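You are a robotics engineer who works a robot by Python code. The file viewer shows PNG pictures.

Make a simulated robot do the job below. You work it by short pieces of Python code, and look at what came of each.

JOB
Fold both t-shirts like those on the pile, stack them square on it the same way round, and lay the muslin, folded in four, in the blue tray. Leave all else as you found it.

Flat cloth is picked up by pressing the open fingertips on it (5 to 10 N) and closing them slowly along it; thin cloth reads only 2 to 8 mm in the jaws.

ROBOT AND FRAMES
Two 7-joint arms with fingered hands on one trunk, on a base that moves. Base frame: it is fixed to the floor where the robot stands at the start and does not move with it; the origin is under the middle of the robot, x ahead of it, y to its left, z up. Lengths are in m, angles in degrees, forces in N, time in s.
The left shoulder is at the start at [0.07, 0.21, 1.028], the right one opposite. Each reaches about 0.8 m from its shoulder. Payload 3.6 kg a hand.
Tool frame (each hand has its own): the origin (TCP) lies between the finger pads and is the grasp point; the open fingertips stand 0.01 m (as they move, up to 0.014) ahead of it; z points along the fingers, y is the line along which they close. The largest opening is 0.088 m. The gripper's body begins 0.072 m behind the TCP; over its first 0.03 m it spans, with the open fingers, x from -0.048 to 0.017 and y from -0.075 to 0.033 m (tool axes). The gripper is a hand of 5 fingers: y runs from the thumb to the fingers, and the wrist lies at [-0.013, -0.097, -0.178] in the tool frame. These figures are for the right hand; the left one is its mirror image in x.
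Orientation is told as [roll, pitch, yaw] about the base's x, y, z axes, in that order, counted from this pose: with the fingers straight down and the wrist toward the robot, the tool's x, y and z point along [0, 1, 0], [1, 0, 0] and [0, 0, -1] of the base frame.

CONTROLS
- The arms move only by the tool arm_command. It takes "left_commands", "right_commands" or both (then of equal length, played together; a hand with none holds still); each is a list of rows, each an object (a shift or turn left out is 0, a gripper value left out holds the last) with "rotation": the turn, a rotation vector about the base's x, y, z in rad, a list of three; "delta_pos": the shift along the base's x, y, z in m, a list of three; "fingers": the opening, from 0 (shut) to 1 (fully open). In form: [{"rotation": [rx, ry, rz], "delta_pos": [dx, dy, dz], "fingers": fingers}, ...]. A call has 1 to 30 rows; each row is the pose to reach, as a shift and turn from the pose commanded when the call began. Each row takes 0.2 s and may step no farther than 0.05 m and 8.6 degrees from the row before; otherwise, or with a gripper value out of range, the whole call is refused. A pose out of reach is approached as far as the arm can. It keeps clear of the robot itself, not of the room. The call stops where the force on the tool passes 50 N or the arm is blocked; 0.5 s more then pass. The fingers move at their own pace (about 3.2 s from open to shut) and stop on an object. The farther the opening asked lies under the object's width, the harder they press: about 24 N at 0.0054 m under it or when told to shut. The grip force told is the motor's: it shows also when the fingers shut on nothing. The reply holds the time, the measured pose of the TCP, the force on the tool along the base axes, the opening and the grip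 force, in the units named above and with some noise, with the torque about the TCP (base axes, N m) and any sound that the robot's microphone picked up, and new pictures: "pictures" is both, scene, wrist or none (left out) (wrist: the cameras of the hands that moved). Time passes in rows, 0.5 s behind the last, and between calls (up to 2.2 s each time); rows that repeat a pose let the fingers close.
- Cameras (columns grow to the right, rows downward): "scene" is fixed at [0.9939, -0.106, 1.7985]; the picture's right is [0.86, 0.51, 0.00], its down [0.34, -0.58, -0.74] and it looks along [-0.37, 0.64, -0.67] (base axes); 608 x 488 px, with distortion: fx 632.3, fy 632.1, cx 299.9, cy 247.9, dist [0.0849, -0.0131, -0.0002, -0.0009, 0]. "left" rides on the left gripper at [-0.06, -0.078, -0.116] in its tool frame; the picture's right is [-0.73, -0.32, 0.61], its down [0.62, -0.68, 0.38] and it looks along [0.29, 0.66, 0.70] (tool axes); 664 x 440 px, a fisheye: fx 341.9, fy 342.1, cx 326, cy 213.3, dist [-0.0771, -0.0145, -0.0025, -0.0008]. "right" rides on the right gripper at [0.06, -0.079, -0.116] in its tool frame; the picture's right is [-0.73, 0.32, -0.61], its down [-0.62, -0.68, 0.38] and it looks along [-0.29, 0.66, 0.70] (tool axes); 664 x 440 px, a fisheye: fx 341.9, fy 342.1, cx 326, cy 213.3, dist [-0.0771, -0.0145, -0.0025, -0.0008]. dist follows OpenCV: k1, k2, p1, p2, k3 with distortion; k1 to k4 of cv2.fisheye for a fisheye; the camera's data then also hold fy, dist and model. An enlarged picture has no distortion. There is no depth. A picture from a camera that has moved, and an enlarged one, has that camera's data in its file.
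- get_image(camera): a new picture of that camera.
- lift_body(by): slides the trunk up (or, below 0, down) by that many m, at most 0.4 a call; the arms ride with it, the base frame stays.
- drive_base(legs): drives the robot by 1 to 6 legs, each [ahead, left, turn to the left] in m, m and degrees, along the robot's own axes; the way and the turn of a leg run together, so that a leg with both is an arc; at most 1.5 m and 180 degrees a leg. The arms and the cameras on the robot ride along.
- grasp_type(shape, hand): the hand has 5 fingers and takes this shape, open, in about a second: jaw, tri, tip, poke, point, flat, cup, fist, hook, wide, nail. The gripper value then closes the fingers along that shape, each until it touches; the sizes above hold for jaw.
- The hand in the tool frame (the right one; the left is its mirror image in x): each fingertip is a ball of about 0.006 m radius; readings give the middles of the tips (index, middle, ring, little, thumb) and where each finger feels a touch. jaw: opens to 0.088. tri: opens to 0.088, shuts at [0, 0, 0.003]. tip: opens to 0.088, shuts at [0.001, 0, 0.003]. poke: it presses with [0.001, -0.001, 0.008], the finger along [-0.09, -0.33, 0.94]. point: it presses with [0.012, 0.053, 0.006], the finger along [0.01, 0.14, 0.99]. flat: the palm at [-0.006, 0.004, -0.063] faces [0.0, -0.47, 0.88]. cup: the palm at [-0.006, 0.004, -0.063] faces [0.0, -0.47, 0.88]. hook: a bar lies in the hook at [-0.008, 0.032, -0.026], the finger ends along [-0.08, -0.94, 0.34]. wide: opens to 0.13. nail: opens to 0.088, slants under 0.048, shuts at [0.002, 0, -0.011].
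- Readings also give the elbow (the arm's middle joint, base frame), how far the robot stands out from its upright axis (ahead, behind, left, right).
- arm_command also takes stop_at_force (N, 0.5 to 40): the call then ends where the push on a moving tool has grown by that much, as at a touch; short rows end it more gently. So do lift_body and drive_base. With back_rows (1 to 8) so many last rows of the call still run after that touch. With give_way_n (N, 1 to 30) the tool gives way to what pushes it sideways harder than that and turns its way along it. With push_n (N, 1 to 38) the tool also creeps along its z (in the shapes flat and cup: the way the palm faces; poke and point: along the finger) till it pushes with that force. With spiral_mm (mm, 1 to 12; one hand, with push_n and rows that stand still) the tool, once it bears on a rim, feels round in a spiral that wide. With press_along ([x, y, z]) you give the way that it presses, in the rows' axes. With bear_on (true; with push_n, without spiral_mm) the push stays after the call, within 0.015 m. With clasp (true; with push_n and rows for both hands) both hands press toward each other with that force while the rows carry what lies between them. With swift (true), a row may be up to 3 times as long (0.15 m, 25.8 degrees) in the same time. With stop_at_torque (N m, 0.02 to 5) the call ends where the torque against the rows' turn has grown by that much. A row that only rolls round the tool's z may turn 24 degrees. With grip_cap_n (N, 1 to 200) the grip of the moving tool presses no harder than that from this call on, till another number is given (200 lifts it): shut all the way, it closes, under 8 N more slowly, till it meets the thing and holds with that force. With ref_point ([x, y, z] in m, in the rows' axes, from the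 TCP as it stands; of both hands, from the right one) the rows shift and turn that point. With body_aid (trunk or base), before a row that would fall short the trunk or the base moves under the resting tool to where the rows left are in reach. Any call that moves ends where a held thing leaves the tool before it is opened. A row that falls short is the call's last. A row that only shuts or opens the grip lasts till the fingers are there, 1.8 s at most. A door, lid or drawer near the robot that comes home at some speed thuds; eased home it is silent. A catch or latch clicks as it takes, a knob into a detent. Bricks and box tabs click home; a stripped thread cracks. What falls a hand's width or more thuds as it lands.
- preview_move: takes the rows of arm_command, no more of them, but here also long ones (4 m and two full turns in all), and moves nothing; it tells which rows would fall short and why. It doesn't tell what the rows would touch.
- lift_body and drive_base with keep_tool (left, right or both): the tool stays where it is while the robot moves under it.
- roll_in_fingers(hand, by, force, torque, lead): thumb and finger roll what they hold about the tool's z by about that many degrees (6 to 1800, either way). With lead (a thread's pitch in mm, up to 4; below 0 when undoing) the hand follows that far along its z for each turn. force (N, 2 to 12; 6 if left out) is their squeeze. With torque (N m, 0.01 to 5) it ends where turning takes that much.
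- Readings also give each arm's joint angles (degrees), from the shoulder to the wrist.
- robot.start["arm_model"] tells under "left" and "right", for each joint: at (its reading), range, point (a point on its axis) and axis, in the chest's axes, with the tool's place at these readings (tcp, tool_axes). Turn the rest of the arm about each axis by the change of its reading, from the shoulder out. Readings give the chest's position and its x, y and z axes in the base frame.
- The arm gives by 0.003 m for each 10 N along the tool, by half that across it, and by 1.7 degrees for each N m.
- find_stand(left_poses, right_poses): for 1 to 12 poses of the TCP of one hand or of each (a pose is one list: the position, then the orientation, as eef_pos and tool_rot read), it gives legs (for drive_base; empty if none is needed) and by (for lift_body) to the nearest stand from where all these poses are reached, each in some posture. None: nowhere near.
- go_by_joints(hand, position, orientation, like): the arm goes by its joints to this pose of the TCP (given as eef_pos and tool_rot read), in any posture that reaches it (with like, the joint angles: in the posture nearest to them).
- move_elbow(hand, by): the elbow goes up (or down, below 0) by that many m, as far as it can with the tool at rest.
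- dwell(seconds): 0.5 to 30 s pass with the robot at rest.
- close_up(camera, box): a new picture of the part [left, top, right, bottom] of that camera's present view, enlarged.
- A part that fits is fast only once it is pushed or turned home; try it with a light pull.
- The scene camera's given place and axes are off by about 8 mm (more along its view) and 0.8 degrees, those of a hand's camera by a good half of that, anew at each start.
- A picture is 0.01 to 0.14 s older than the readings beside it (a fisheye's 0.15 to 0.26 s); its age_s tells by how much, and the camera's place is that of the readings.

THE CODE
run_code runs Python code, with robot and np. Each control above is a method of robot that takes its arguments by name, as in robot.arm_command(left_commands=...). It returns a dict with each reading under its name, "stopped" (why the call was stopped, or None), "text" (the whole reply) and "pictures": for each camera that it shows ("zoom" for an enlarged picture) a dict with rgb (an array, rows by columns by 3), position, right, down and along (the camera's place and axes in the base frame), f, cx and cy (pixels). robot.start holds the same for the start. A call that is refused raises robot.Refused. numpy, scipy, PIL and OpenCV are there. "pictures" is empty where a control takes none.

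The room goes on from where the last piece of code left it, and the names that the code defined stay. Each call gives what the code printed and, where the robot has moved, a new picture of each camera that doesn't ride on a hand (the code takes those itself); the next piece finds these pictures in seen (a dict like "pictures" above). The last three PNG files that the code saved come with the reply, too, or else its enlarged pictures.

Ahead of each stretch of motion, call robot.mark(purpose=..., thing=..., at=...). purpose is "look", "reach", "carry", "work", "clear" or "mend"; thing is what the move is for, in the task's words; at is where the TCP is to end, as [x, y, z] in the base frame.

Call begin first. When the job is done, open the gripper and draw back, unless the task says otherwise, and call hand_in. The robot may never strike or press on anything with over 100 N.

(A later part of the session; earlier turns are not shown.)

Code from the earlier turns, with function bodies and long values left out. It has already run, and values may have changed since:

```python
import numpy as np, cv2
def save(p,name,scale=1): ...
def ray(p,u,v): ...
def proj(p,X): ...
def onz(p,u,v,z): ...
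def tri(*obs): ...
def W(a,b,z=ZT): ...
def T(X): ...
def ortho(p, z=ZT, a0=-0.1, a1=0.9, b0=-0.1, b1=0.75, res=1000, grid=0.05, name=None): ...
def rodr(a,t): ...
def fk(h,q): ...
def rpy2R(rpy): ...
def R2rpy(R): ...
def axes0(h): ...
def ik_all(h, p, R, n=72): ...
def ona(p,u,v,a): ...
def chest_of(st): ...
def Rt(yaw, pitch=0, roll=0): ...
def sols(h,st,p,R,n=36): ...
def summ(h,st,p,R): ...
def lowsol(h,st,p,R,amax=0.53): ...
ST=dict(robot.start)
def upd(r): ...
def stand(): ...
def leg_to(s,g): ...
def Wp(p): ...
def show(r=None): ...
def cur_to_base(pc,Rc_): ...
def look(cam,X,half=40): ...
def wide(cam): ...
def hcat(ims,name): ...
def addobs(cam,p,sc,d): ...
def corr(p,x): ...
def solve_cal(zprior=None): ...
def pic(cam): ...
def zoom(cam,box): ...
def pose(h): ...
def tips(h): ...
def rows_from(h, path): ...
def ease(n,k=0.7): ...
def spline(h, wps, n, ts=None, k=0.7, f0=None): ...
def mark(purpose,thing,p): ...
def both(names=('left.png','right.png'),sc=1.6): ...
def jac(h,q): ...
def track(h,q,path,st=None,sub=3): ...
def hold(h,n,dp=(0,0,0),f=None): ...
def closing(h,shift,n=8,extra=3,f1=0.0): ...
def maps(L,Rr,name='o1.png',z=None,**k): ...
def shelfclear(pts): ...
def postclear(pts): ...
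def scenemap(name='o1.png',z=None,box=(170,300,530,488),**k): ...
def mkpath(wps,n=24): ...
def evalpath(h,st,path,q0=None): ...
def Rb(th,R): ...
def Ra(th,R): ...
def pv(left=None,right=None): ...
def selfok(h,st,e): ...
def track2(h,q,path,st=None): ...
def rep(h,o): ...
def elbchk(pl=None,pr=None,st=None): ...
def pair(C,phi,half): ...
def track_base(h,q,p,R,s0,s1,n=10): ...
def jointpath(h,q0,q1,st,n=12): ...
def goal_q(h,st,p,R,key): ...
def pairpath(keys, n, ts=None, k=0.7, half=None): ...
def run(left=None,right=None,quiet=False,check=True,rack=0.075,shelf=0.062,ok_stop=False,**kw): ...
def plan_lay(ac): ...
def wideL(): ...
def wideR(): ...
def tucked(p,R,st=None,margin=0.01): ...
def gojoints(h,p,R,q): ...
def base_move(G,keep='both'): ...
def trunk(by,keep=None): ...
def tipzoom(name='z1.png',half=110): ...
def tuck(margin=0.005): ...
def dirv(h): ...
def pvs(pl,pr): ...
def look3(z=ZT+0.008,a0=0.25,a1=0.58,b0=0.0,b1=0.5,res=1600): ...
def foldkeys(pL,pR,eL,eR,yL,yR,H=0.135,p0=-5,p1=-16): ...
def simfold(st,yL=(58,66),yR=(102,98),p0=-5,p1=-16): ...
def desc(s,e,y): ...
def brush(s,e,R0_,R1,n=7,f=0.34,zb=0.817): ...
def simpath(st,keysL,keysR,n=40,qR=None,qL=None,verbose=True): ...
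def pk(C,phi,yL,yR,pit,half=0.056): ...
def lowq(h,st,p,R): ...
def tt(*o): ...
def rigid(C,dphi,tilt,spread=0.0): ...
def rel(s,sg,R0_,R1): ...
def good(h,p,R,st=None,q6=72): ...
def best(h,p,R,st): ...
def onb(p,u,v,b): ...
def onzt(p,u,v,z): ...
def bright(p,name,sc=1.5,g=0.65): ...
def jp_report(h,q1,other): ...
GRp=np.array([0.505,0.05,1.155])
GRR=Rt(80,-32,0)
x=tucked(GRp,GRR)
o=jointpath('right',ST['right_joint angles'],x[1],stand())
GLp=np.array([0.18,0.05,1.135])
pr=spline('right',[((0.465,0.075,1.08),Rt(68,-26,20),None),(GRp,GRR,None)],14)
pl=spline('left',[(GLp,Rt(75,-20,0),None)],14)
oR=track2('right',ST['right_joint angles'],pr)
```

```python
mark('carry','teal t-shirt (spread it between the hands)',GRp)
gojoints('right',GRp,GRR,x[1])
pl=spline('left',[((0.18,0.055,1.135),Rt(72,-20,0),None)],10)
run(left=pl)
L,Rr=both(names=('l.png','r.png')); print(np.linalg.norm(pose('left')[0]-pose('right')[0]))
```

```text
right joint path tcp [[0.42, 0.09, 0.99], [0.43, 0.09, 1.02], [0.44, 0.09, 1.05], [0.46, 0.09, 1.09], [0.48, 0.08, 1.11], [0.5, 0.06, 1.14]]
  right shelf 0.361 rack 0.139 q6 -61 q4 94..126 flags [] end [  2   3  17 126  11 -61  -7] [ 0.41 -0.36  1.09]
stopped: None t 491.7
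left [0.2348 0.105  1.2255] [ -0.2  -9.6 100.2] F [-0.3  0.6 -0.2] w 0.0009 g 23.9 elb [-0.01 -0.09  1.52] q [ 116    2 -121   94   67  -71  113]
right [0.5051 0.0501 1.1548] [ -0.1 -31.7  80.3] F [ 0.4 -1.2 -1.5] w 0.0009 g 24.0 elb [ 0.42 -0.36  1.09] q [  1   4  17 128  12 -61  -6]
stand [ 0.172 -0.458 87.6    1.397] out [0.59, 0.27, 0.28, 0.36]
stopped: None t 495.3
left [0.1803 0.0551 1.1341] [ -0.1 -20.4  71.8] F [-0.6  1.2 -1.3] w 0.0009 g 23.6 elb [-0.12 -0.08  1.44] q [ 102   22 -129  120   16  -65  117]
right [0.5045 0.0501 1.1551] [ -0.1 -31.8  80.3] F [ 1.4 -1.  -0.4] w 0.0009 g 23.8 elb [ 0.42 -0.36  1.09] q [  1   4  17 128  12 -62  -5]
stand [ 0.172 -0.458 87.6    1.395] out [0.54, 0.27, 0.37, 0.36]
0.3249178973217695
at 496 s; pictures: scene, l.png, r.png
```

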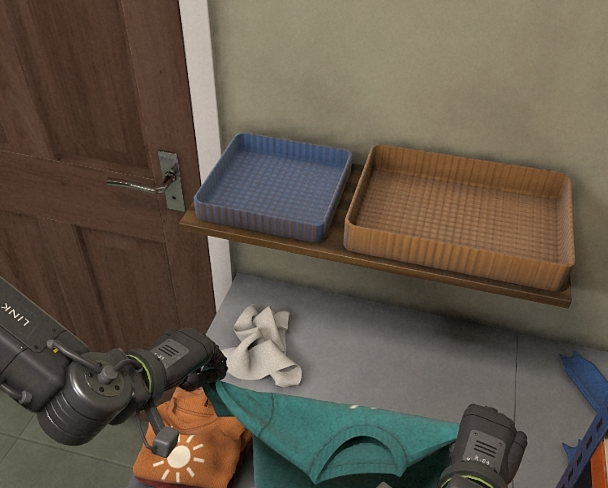

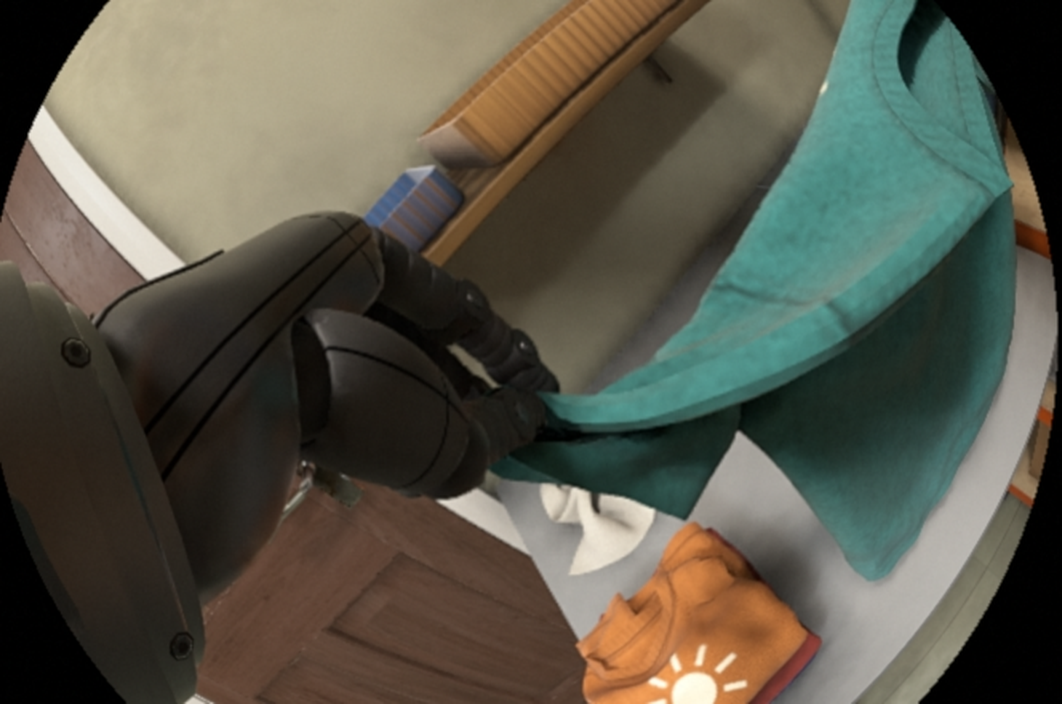

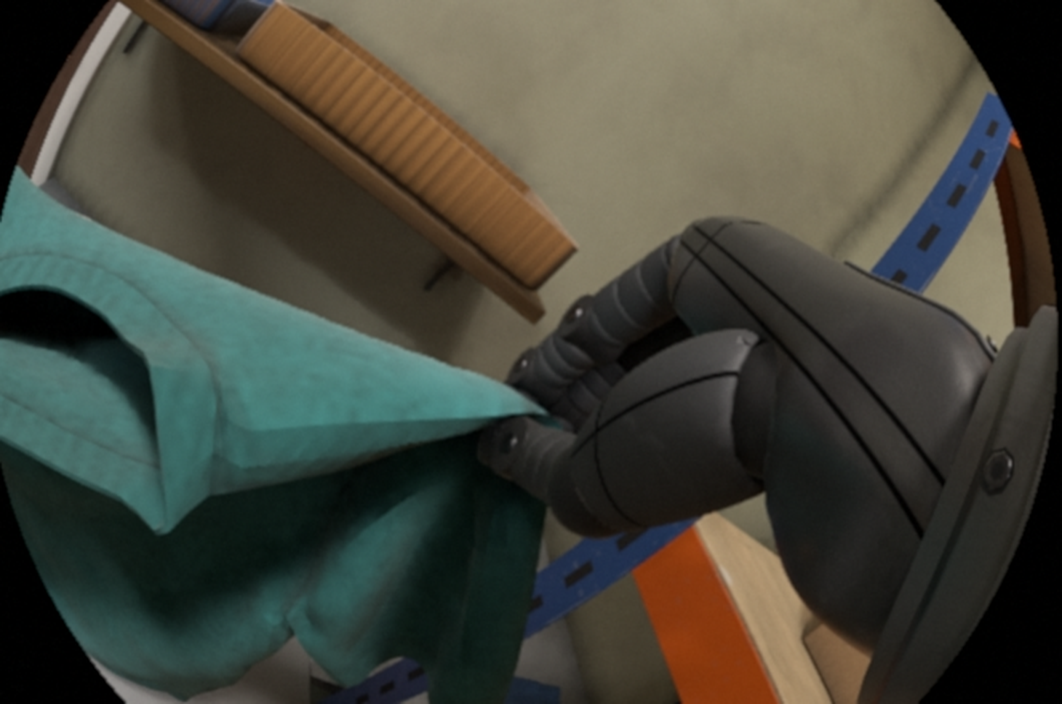

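```python
zl=zoom('left',[440,140,664,400]); zr=zoom('right',[0,250,400,440]); zs=zoom('scene',[190,328,500,488])
bright(zl,'l.png',1.4); bright(zr,'r.png',1.6); bright(zs,'s.png',1.7)
print(np.round(T(zl['position']),3),np.round(T(zr['position']),3)); print(zl['rgb'].shape,zr['rgb'].shape,zs['rgb'].shape)
```

```text
[ 0.199 -0.075  1.216] [ 0.426 -0.059  1.211]
(664, 664, 3) (664, 664, 3) (486, 608, 3)
at 496 s; pictures: l.png, r.png, s.png
```

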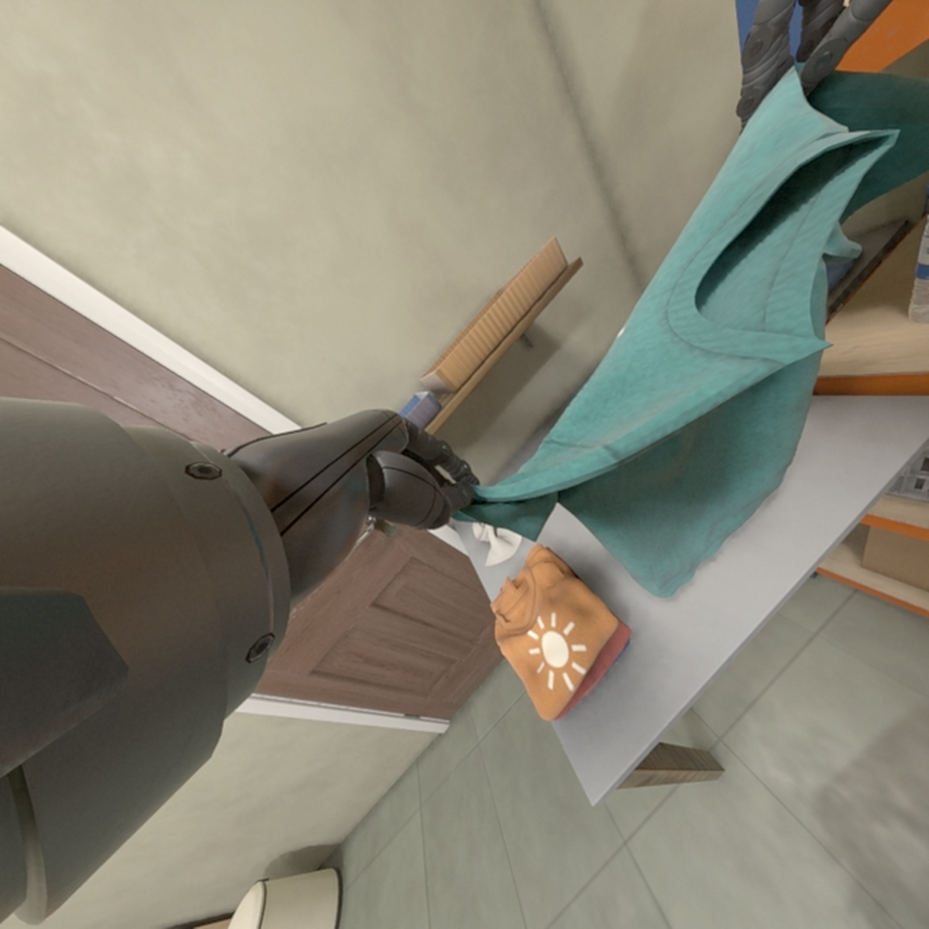

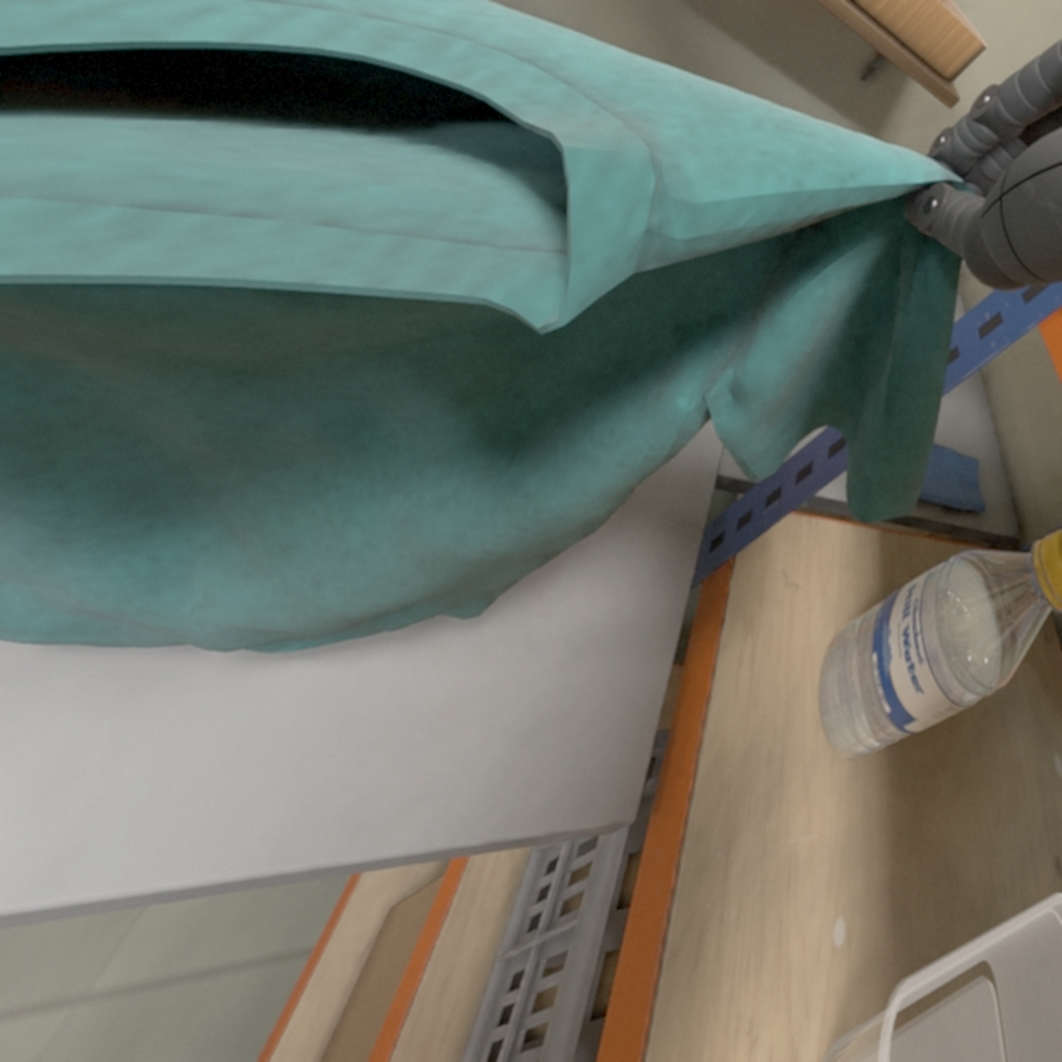

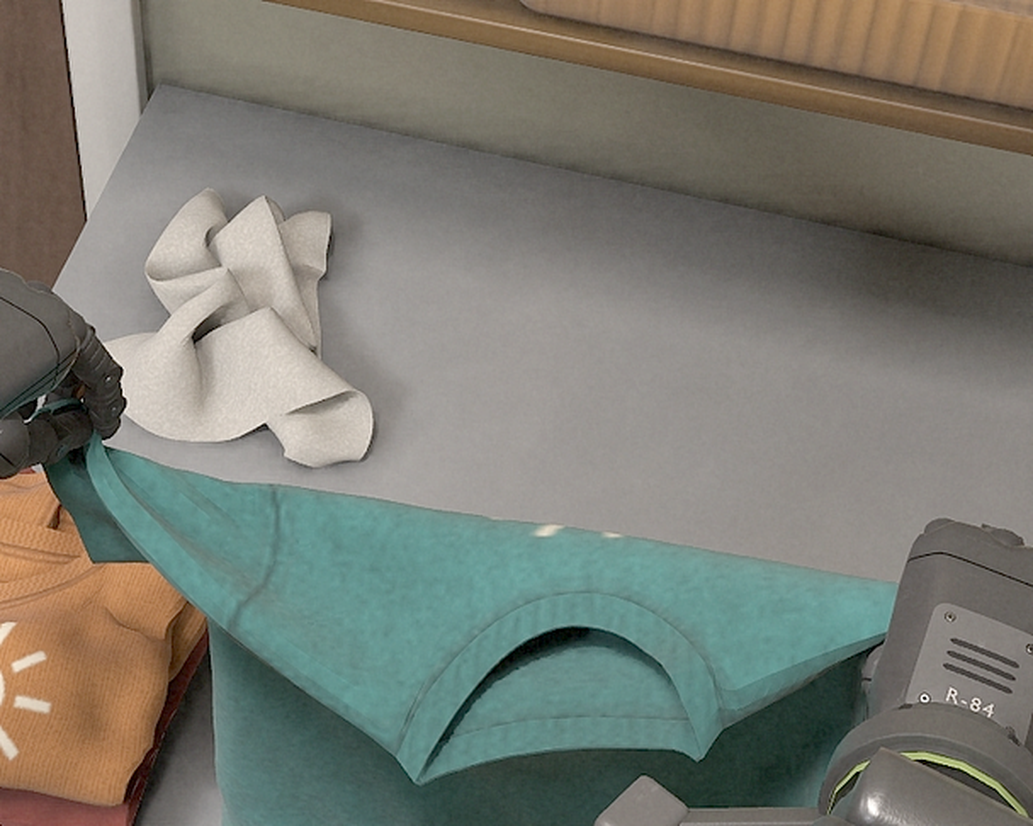

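```python
L,Rr=both(names=(None,None))
for nm,p,uv in (('L hem corner',L,(875/1.6,578/1.6)),('L hem mid',L,(945/1.6,480/1.6)),('R bump',zr,(260/1.6,652/1.6)),('R corner',zr,(478/1.6,616/1.6)),('R left',zr,(0,640/1.6)),('R armpit',zr,(708/1.6,412/1.6))):
    print(nm,[onzt(p,uv[0],uv[1],z) for z in (0.785,0.80,0.82,0.84)])
hcat([ortho(L,z=0.80,a0=0.1,a1=0.65,b0=-0.05,b1=0.3,res=1300),ortho(zr,z=0.80,a0=0.1,a1=0.65,b0=-0.05,b1=0.3,res=1300)],'o1.png')
print('collar L',tt((zs,418/1.7,780/1.7),(zl,832/1.4,346/1.4)),'collar R',tt((zs,700/1.7,760/1.7),(zr,543/1.6,332/1.6)))
```

```text
L hem corner [array([0.24 , 0.064, 0.785]), array([0.238, 0.059, 0.8  ]), array([0.237, 0.053, 0.82 ]), array([0.235, 0.046, 0.84 ])]
L hem mid [array([0.339, 0.06 , 0.785]), array([0.334, 0.056, 0.8  ]), array([0.328, 0.049, 0.82 ]), array([0.321, 0.043, 0.84 ])]
R bump [array([0.429, 0.048, 0.785]), array([0.429, 0.045, 0.8  ]), array([0.429, 0.04 , 0.82 ]), array([0.429, 0.035, 0.84 ])]
R corner [array([0.505, 0.062, 0.785]), array([0.502, 0.058, 0.8  ]), array([0.498, 0.052, 0.82 ]), array([0.495, 0.047, 0.84 ])]
R left [array([0.356, 0.051, 0.785]), array([0.358, 0.047, 0.8  ]), array([0.362, 0.042, 0.82 ]), array([0.365, 0.037, 0.84 ])]
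R armpit [array([0.601, 0.194, 0.785]), array([0.595, 0.185, 0.8  ]), array([0.587, 0.173, 0.82 ]), array([0.578, 0.161, 0.84 ])]
collar L (array([ 0.338, -0.024,  1.102]), [0.0015, 0.0015]) collar R (array([0.432, 0.006, 1.112]), [0.0003, 0.0003])
at 496 s; pictures: o1.png
```

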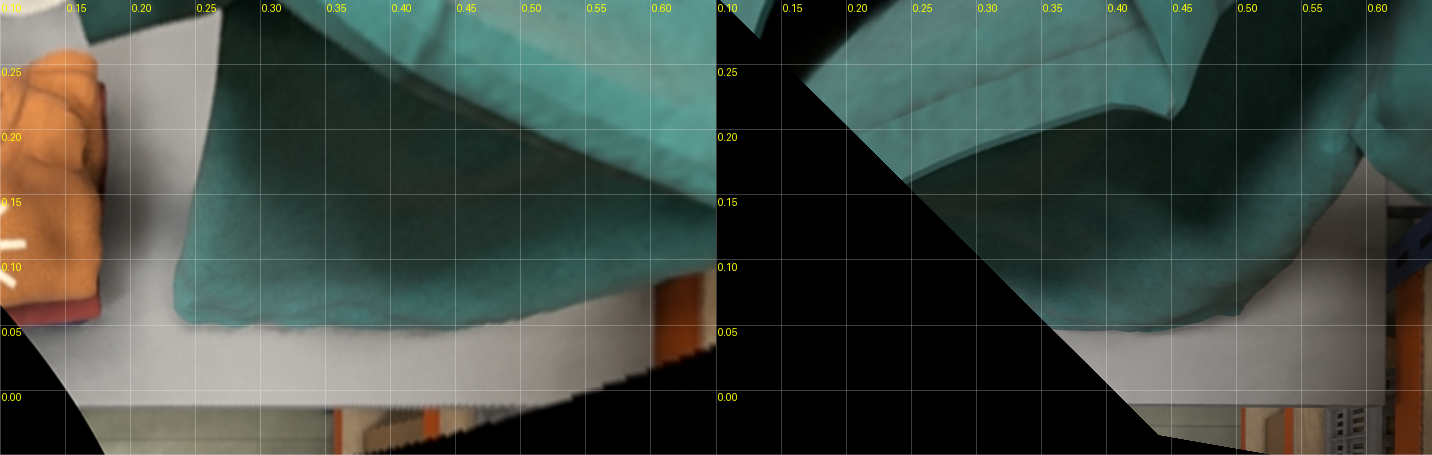

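```python
wr=[((0.510,0.018,1.140),Rt(80,-32),None),((0.512,0.045,1.105),Rt(80,-31),None),((0.513,0.165,0.985),Rt(80,-28),None)]
wl=[((0.181,0.018,1.120),Rt(72,-20),None),((0.181,0.042,1.085),Rt(72,-20),None),((0.182,0.150,0.975),Rt(70,-20),None)]
ts=[0.25,0.45,1.0]; n=20
pl=spline('left',wl,n,ts=ts); pr=spline('right',wr,n,ts=ts)
oR=track2('right',ST['right_joint angles'],pr); oL=track2('left',ST['left_joint angles'],pl); rep('right',oR); rep('left',oL); print(pvs(pl,pr))
s0=stand()
for G in [(0.243,-0.23,88),(0.235,-0.25,88),(0.22,-0.27,88)]:
  s1=G+(s0[3],)
  for h,o,pa in(('left',oL,pl),('right',oR,pr)):
    q=o[-1][0]; out=[]
    for t in np.linspace(0,1,11)[1:]:
        x=track2(h,q,[pa[-1]],st=tuple(np.array(s0)*(1-t)+np.array(s1)*t))[0]; q=x[0]; out.append(x)
    rep(h,out)
    e=((0.183,0.335,0.85),Rt(70,-20)) if h=='left' else ((0.513,0.365,0.812),Rt(80,-25))
    rep(h,track2(h,q,mkpath([(pa[-1][0],pa[-1][1]),e],12),st=s1))
  print()
```

```text
right shelf 0.288 rack 0.114 q6 -61 q4 76..130 flags [] end [ 16   4  12  76  10 -29 -11] [ 0.42 -0.29  1.11]
  left shelf 0.278 rack 0.482 q6 -70 q4 75..124 flags [] end [  79   12 -133   75   -1  -40  124] [-0.06 -0.08  1.32]
every row is in reach
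  left shelf 0.258 rack 0.485 q6 -79 q4 82..122 flags [] end [  74   28 -142  122  -20  -79  126] [-0.08  0.11  1.3 ]
  left shelf 0.168 rack 0.483 q6 -79 q4 60..122 flags [] end [  62   13 -137   60  -26  -39  144] [-0.    0.1   1.23]
  right shelf 0.288 rack 0.118 q6 -32 q4 83..121 flags [] end [-29   1   6 121  -3 -28   8] [ 0.46 -0.29  1.11]
  right shelf 0.202 rack 0.113 q6 -28 q4 27..121 flags [] end [ 27  -3  25  27 -32  10  13] [ 0.46 -0.01  1.13]

  left shelf 0.270 rack 0.485 q6 -76 q4 81..119 flags [] end [  75   27 -141  119  -17  -76  126] [-0.08  0.1   1.3 ]
  left shelf 0.172 rack 0.483 q6 -76 q4 53..119 flags [] end [  60   10 -135   53  -26  -34  145] [0.   0.08 1.23]
  right shelf 0.288 rack 0.118 q6 -32 q4 82..119 flags [] end [-25   2   7 119  -1 -29   6] [ 0.46 -0.29  1.11]
  right shelf 0.202 rack 0.112 q6 -29 q4 20..119 flags [(11, 'X')] end [ 31   0  23  20 -21  12   5] [ 0.46 -0.01  1.15]

  left shelf 0.278 rack 0.485 q6 -74 q4 81..116 flags [] end [  76   24 -139  116  -14  -74  126] [-0.08  0.08  1.31]
  left shelf 0.172 rack 0.483 q6 -74 q4 43..116 flags [] end [  58    6 -134   43  -27  -28  146] [0.01 0.06 1.22]
  right shelf 0.288 rack 0.118 q6 -33 q4 81..116 flags [] end [-21   3   8 116   2 -30   4] [ 0.45 -0.29  1.1 ]
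  right shelf 0.201 rack 0.113 q6 -30 q4 20..116 flags [(11, 'X')] end [32  3 11 20 -4 10  0] [ 0.46 -0.02  1.15]
at 496 s; pictures: scene
```

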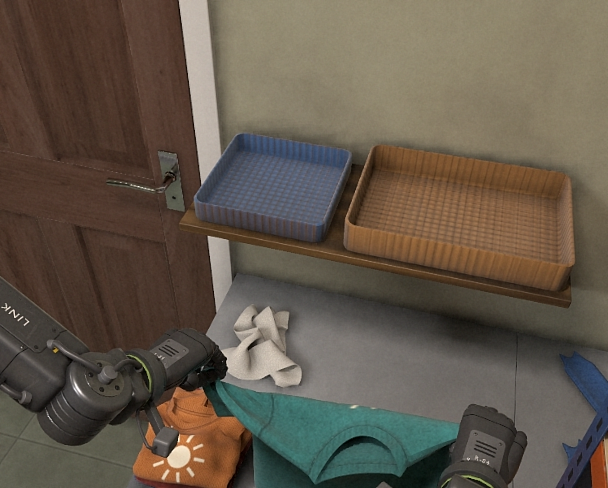

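```python
wr=[((0.510,0.018,1.140),Rt(80,-32),None),((0.512,0.045,1.105),Rt(80,-31),None),((0.513,0.185,0.965),Rt(80,-28),None)]
wl=[((0.181,0.018,1.120),Rt(72,-20),None),((0.181,0.042,1.085),Rt(72,-20),None),((0.182,0.168,0.957),Rt(70,-20),None)]
ts=[0.25,0.45,1.0]; n=20
pl=spline('left',wl,n,ts=ts); pr=spline('right',wr,n,ts=ts)
mark('carry','teal t-shirt (lay it face down)',pr[-1][0])
run(left=pl,right=pr)
L,Rr=both(names=('l.png','r.png'))
```

```text
stopped: None t 500.1
left [0.1816 0.1682 0.9575] [  0.3 -19.9  70.2] F [-0.7  0.7 -1.1] w 0.0009 g 24.0 elb [-0.07 -0.09  1.28] q [  72   13 -123   69   -2  -38  115]
right [0.5128 0.1853 0.9654] [  0.2 -27.9  79.8] F [ 0.9 -1.2  0. ] w 0.0009 g 23.9 elb [ 0.45 -0.27  1.12] q [ 18  12   1  69   5 -23   6]
stand [ 0.172 -0.458 87.6    1.396] out [0.68, 0.27, 0.33, 0.36]
at 501 s; pictures: scene, l.png, r.png
```

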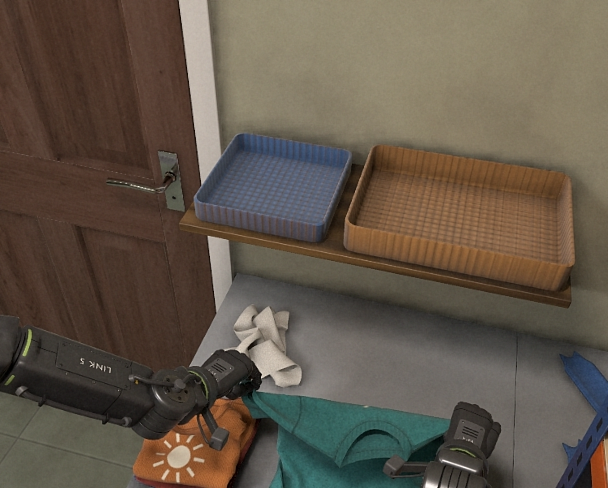

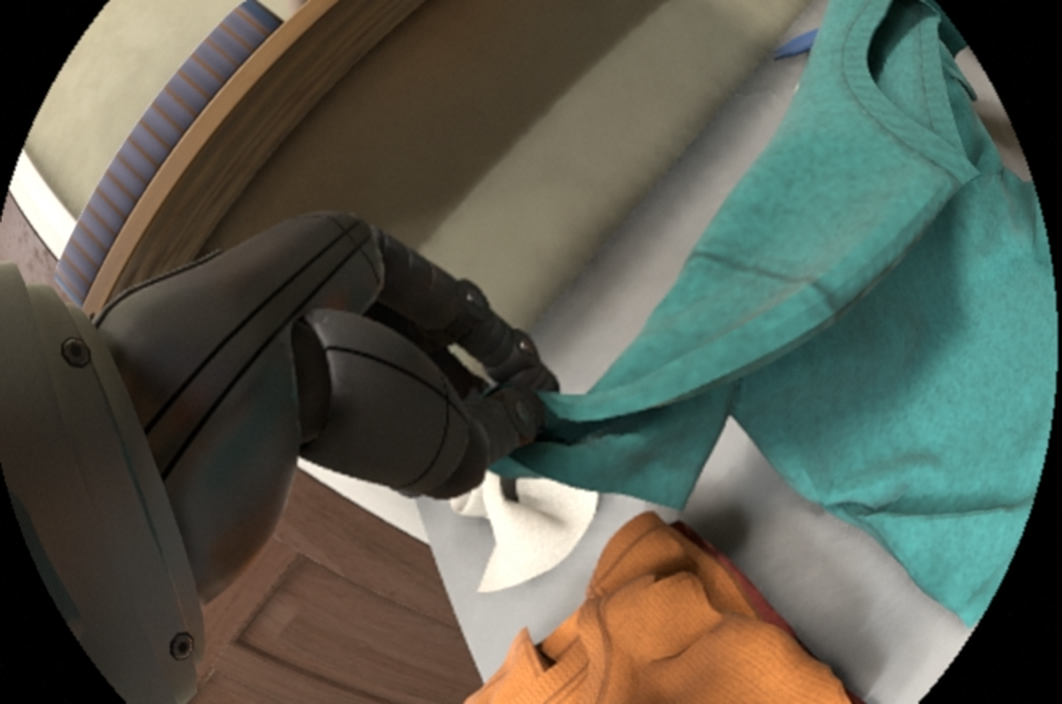

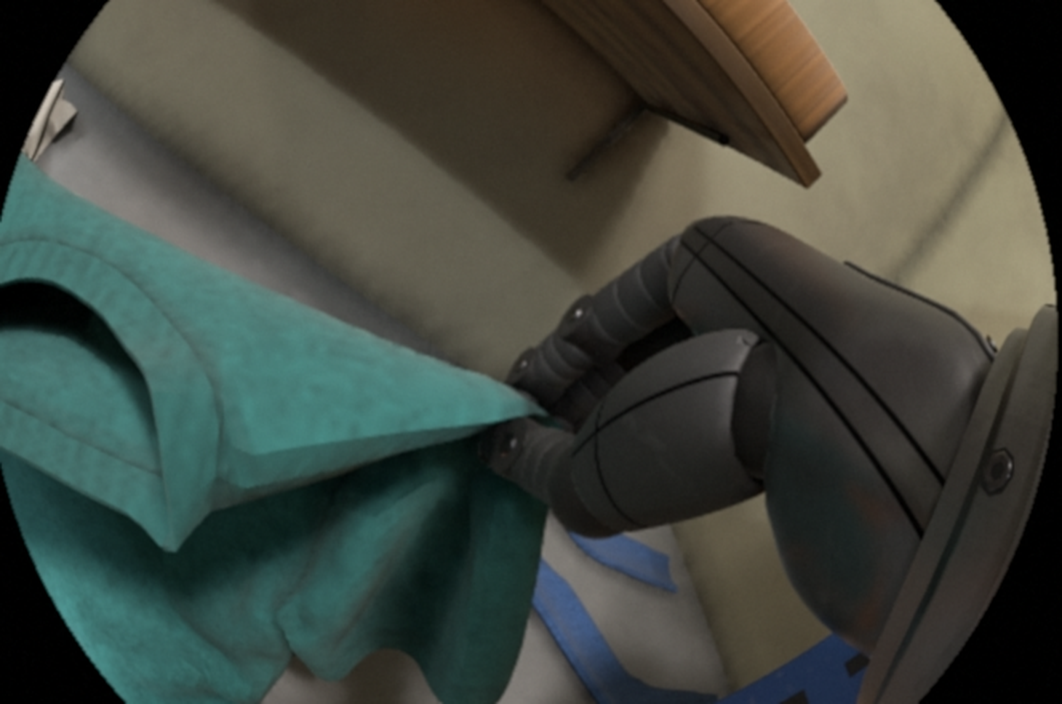

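```python
mark('carry','teal t-shirt (lay it face down)',pose('right')[0])
r=base_move((0.241,-0.236,88),keep='both'); show(r)
zl=zoom('left',[440,200,664,440]); zr=zoom('right',[0,250,400,440])
hcat([ortho(zl,z=0.79,a0=0.1,a1=0.65,b0=-0.05,b1=0.3,res=1300),ortho(zr,z=0.79,a0=0.1,a1=0.65,b0=-0.05,b1=0.3,res=1300)],'o1.png')
```

```text
stopped: None t 506.1
left [0.1804 0.1634 0.9578] [  0.3 -19.9  70.3] F [-0.6  2.  -1.2] w 0.0009 g 23.6 elb [-0.11  0.08  1.26] q [  65   33 -130  116  -22  -73  117]
right [0.5112 0.1816 0.9654] [  0.  -27.9  79.9] F [ 0.5 -1.4  0.2] w 0.0009 g 24.1 elb [ 0.46 -0.28  1.11] q [-25   1   6 115  -3 -25   8]
stand [ 0.242 -0.232 88.3    1.397] out [0.45, 0.27, 0.43, 0.31]
at 506 s; pictures: scene, o1.png
```

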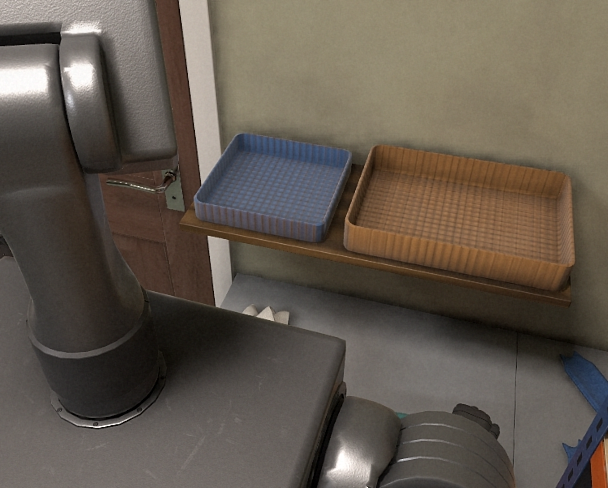

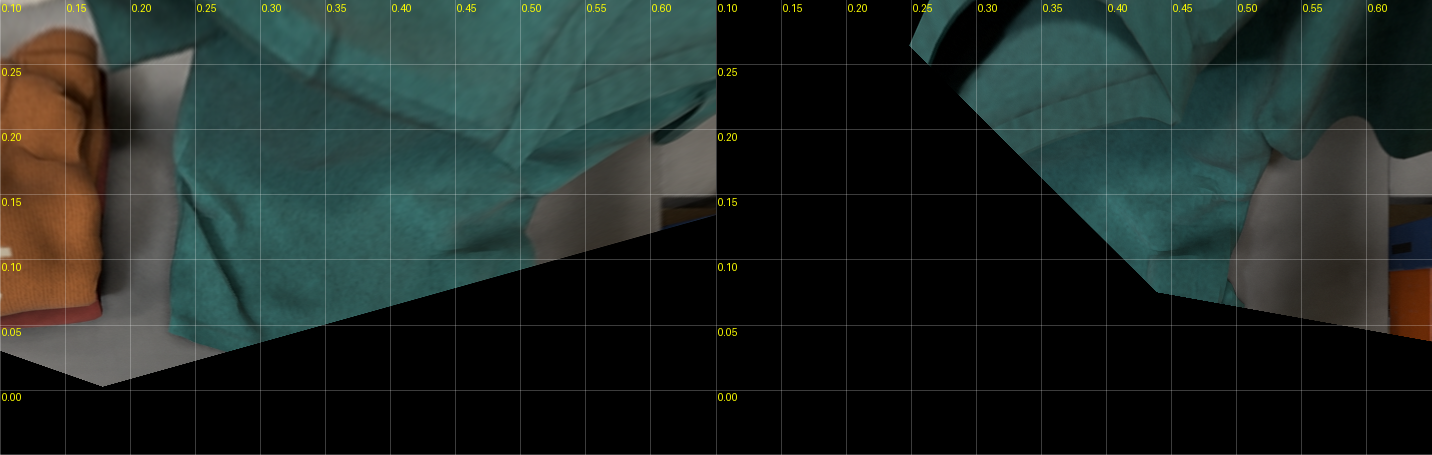

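```python
wr=[((0.513,0.28,0.915),Rt(80,-26),None),((0.515,0.372,0.905),Rt(80,-24),None)]
wl=[((0.181,0.26,0.935),Rt(70,-20),None),((0.182,0.345,0.935),Rt(70,-20),None)]
n=15
pl=spline('left',wl,n,ts=[0.55,1]); pr=spline('right',wr,n,ts=[0.55,1])
oR=track2('right',ST['right_joint angles'],pr); oL=track2('left',ST['left_joint angles'],pl); rep('right',oR); rep('left',oL)
mark('carry','teal t-shirt (lay it face down)',(0.515,0.372,0.82))
run(left=pl,right=pr)
r=trunk(-0.085); show(r)
L,Rr=both(names=('l.png','r.png'))
```

```text
right shelf 0.123 rack 0.113 q6 -25 q4 66..114 flags [] end [ 14   4   1  66 -12 -20  17] [ 0.48 -0.07  1.11]
  left shelf 0.102 rack 0.485 q6 -71 q4 79..115 flags [] end [  69   24 -125   79  -16  -40  123] [-0.06  0.11  1.28]
stopped: None t 510.3
left [0.182  0.3447 0.9349] [ -0.2 -20.1  69.9] F [-0.6  1.  -1.3] w 0.0009 g 24.1 elb [-0.07  0.1   1.26] q [  65   26 -117   80  -15  -39  114]
right [0.5159 0.3724 0.9047] [ -0.1 -23.9  80. ] F [ 0.5 -2.1 -0.7] w 0.0009 g 23.3 elb [ 0.46 -0.07  1.11] q [ 14   1   6  67  -7 -20   7]
stand [ 0.242 -0.232 88.3    1.397] out [0.64, 0.27, 0.4, 0.31]
stopped: None t 512.0
left [0.1821 0.3445 0.8508] [ -0.2 -20.1  69.9] F [-0.8  1.4 -1.2] w 0.0009 g 24.4 elb [-0.07  0.1   1.18] q [  66   26 -118   80  -15  -39  115]
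right [0.5159 0.3717 0.8198] [ -0.1 -23.9  80. ] F [ 0.6 -1.7  0. ] w 0.0009 g 24.2 elb [ 0.46 -0.07  1.02] q [ 14   1   6  67  -7 -20   8]
stand [ 0.242 -0.232 88.3    1.312] out [0.64, 0.27, 0.4, 0.31]
at 512 s; pictures: scene, l.png, r.png
```

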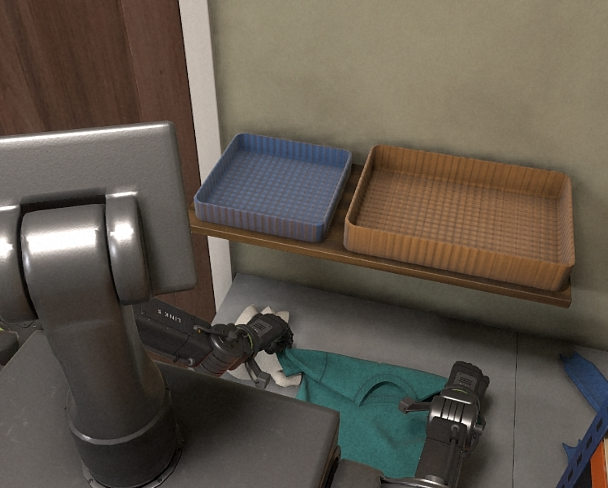

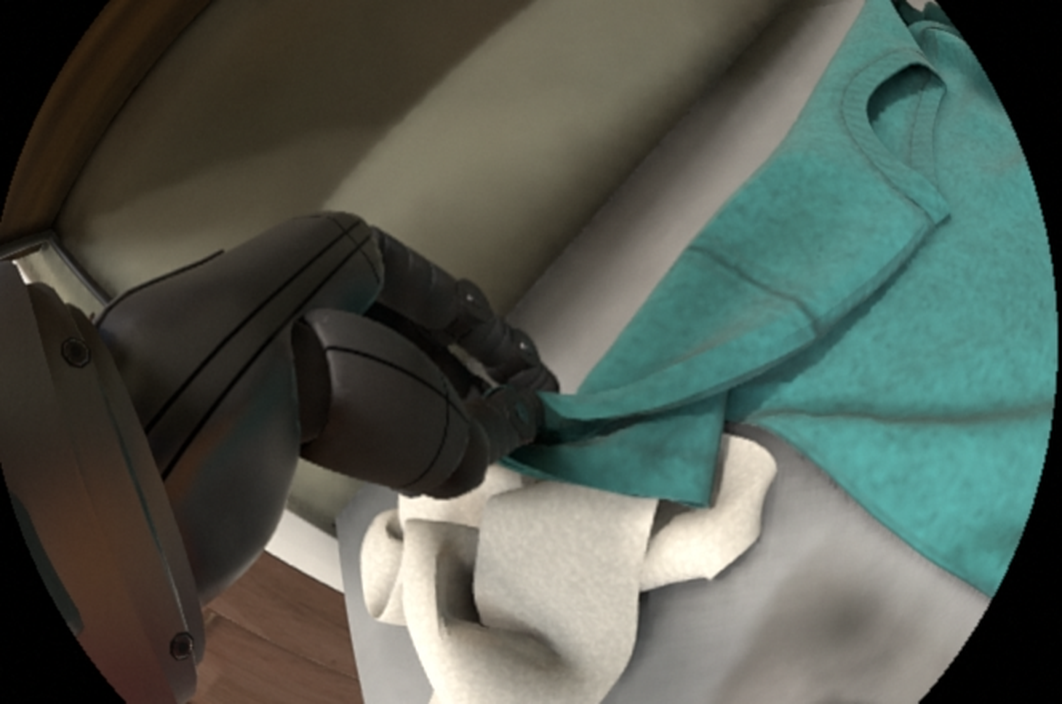

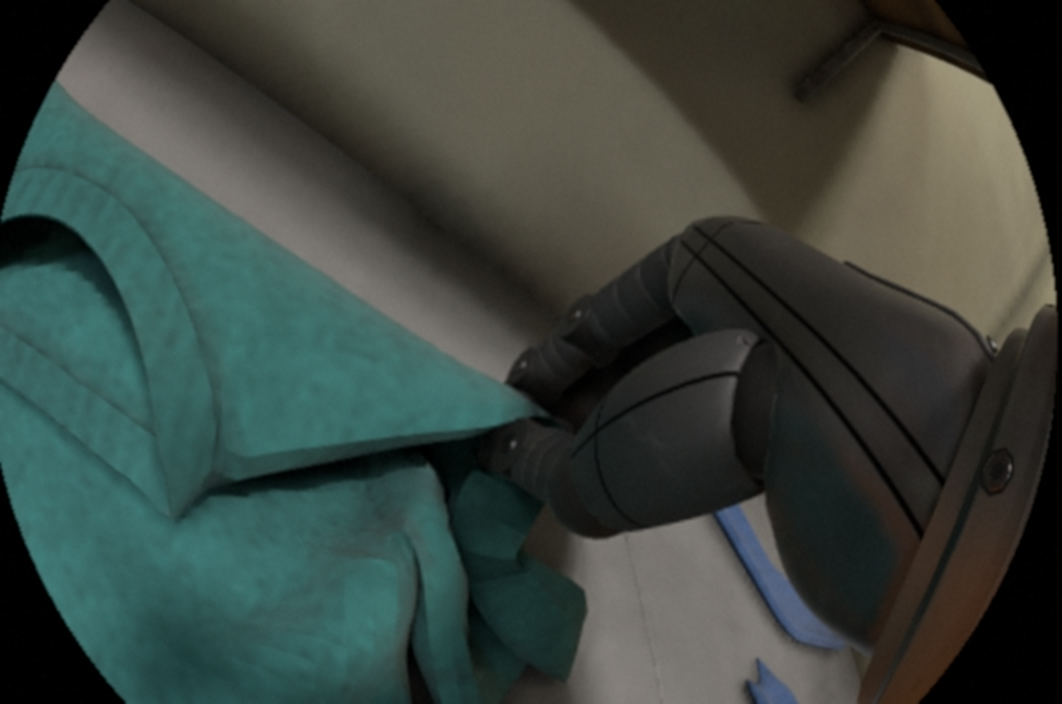

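```python
zs=scenemap('o1.png',z=0.80,box=(260,320,500,488),a0=0.12,a1=0.66,b0=0.08,b1=0.48,res=2000)
zr=zoom('right',[100,200,420,440]); bright(zr,'r.png',1.5)
zl=zoom('left',[400,0,664,300]); bright(zl,'l.png',1.5)
```

```text
at 512 s; pictures: o1.png, r.png, l.png
```

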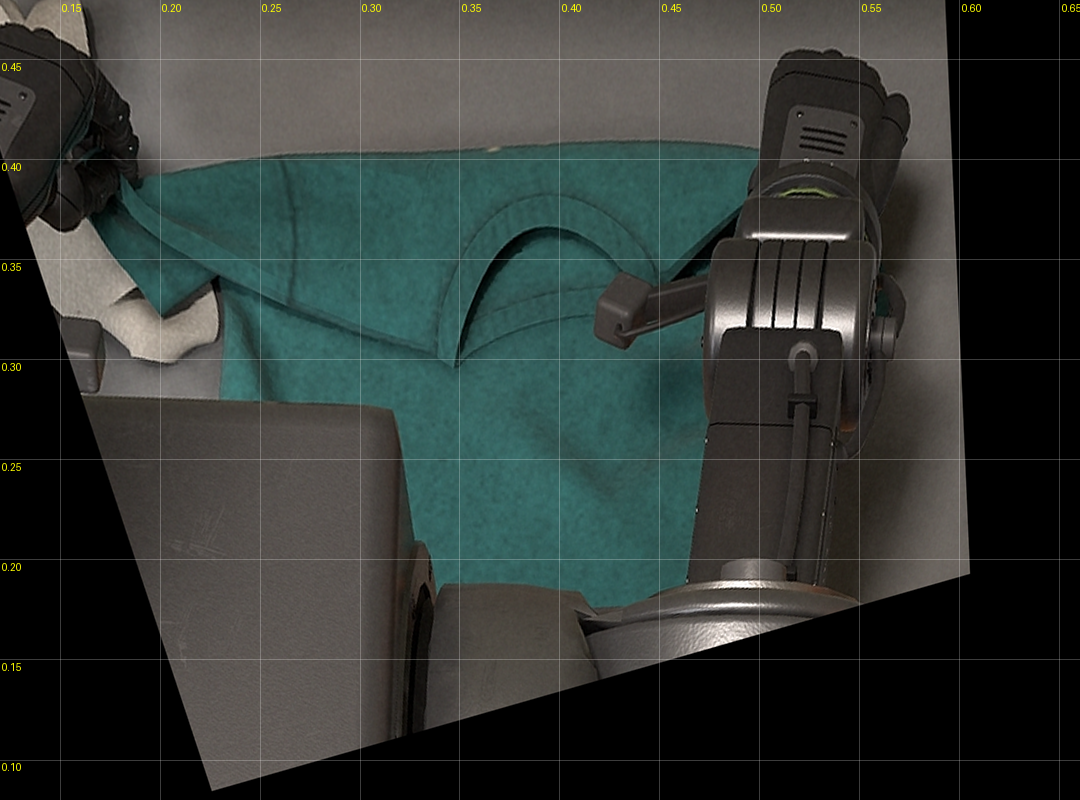

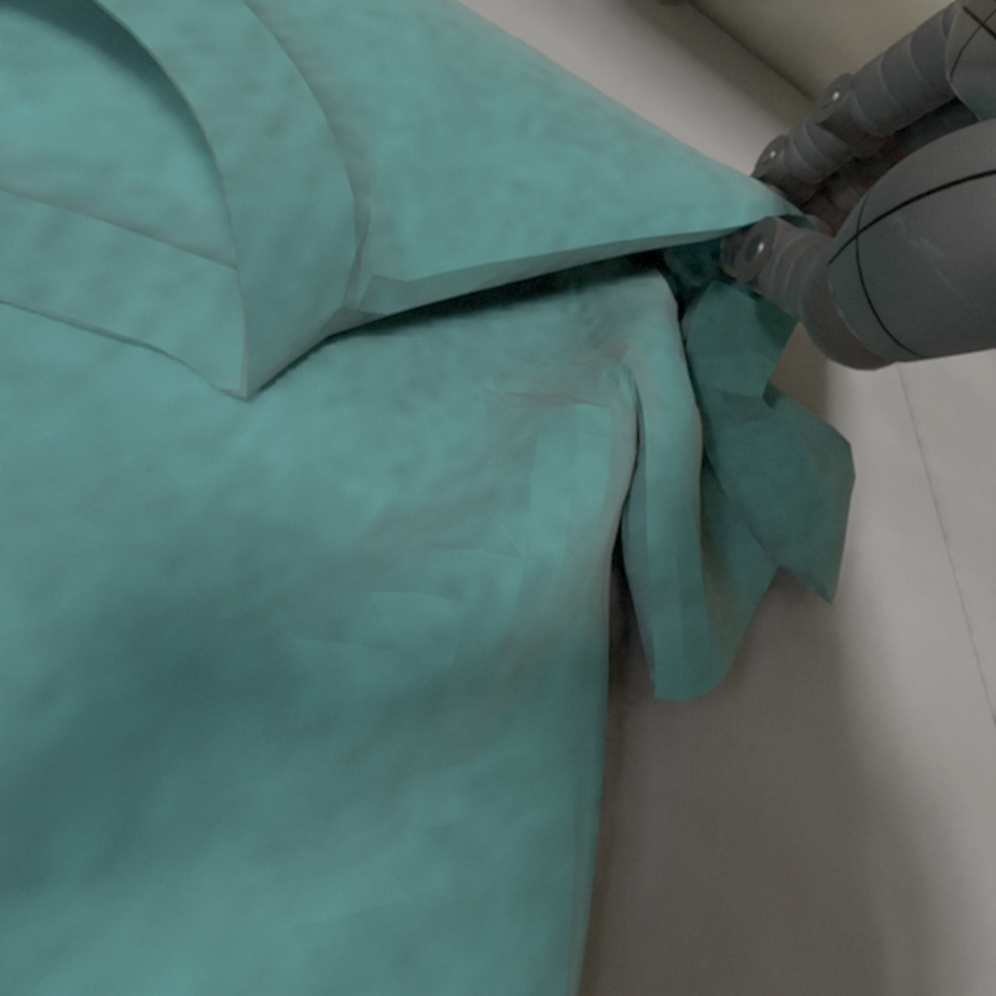

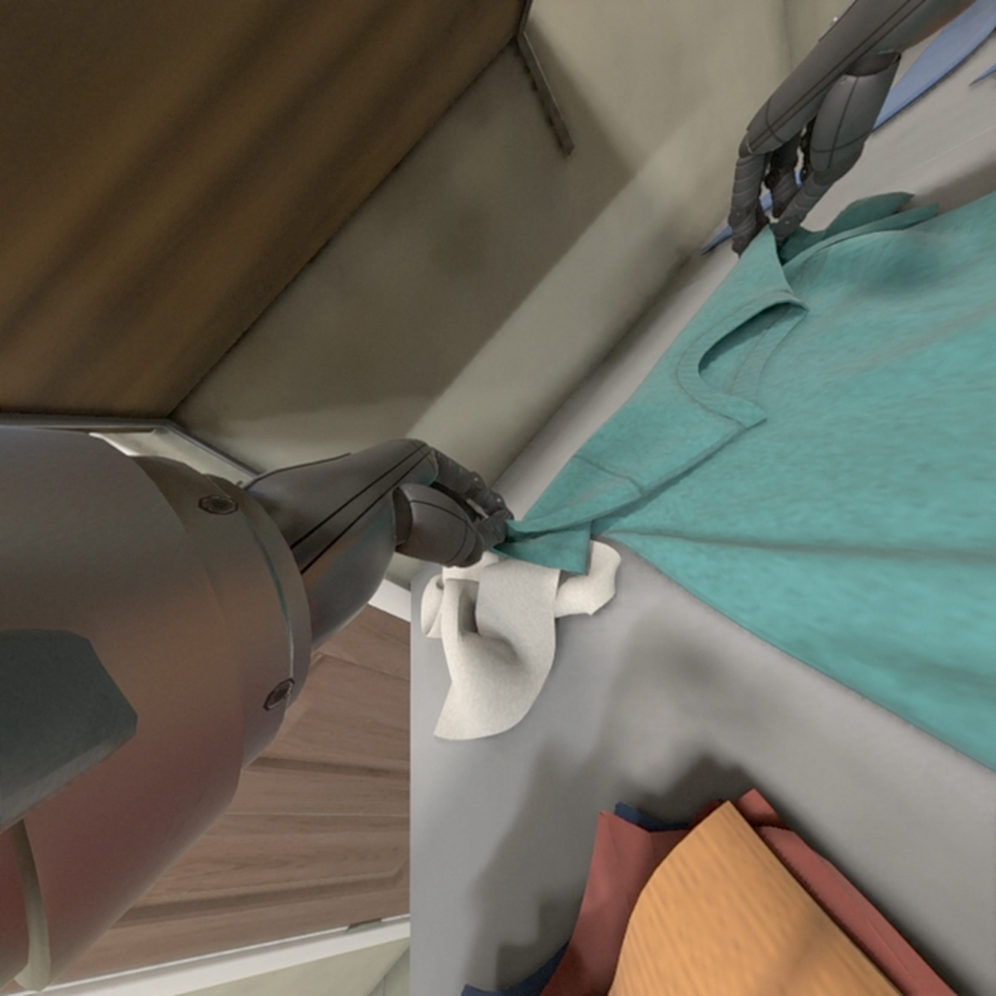

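```python
p0,R0_=pose('right')
tgt=np.array([0.345,0.292,0.868]); Rg=Rt(98,-14)
wr=[(p0+[0.002,0.003,-0.004],R0_,0.16),(p0+[0.005,0.002,0.004],R0_,0.3),(p0+[0.006,-0.012,0.04],Rt(82,-22),0.36),((0.44,0.315,0.885),Rt(92,-17),0.42),(tgt,Rg,0.42)]
pr=spline('right',wr,18,ts=[0.2,0.34,0.5,0.76,1.0],k=0.3)
rep('right',track2('right',ST['right_joint angles'],pr))
mark('reach','teal t-shirt (collar flap)',tgt)
run(right=pr,ok_stop=True)
L,Rr=both(names=('l.png','r.png')); zs=scenemap('o1.png',z=0.80,box=(260,320,500,488),a0=0.12,a1=0.66,b0=0.08,b1=0.52,res=2000)
```

```text
right shelf 0.155 rack 0.109 q6 -48 q4 64..97 flags [] end [  4   5 -21  95  -6 -48  15] [ 0.47 -0.12  1.01]
stopped: None t 516.5
left [0.182  0.3446 0.8502] [ -0.2 -20.1  69.9] F [-0.7  1.6 -1.5] w 0.0009 g 24.0 elb [-0.07  0.1   1.18] q [  66   26 -118   80  -15  -39  115]
right [0.3444 0.2923 0.868 ] [  0.2 -14.4  97.9] F [ 1.1 -1.1 -0.3] w 0.0354 g 0.1 elb [ 0.51 -0.11  1.02] q [  8  13 -30  95  -6 -48  28]
stand [ 0.242 -0.232 88.3    1.312] out [0.61, 0.27, 0.4, 0.33]
at 517 s; pictures: scene, l.png, r.png, o1.png
```

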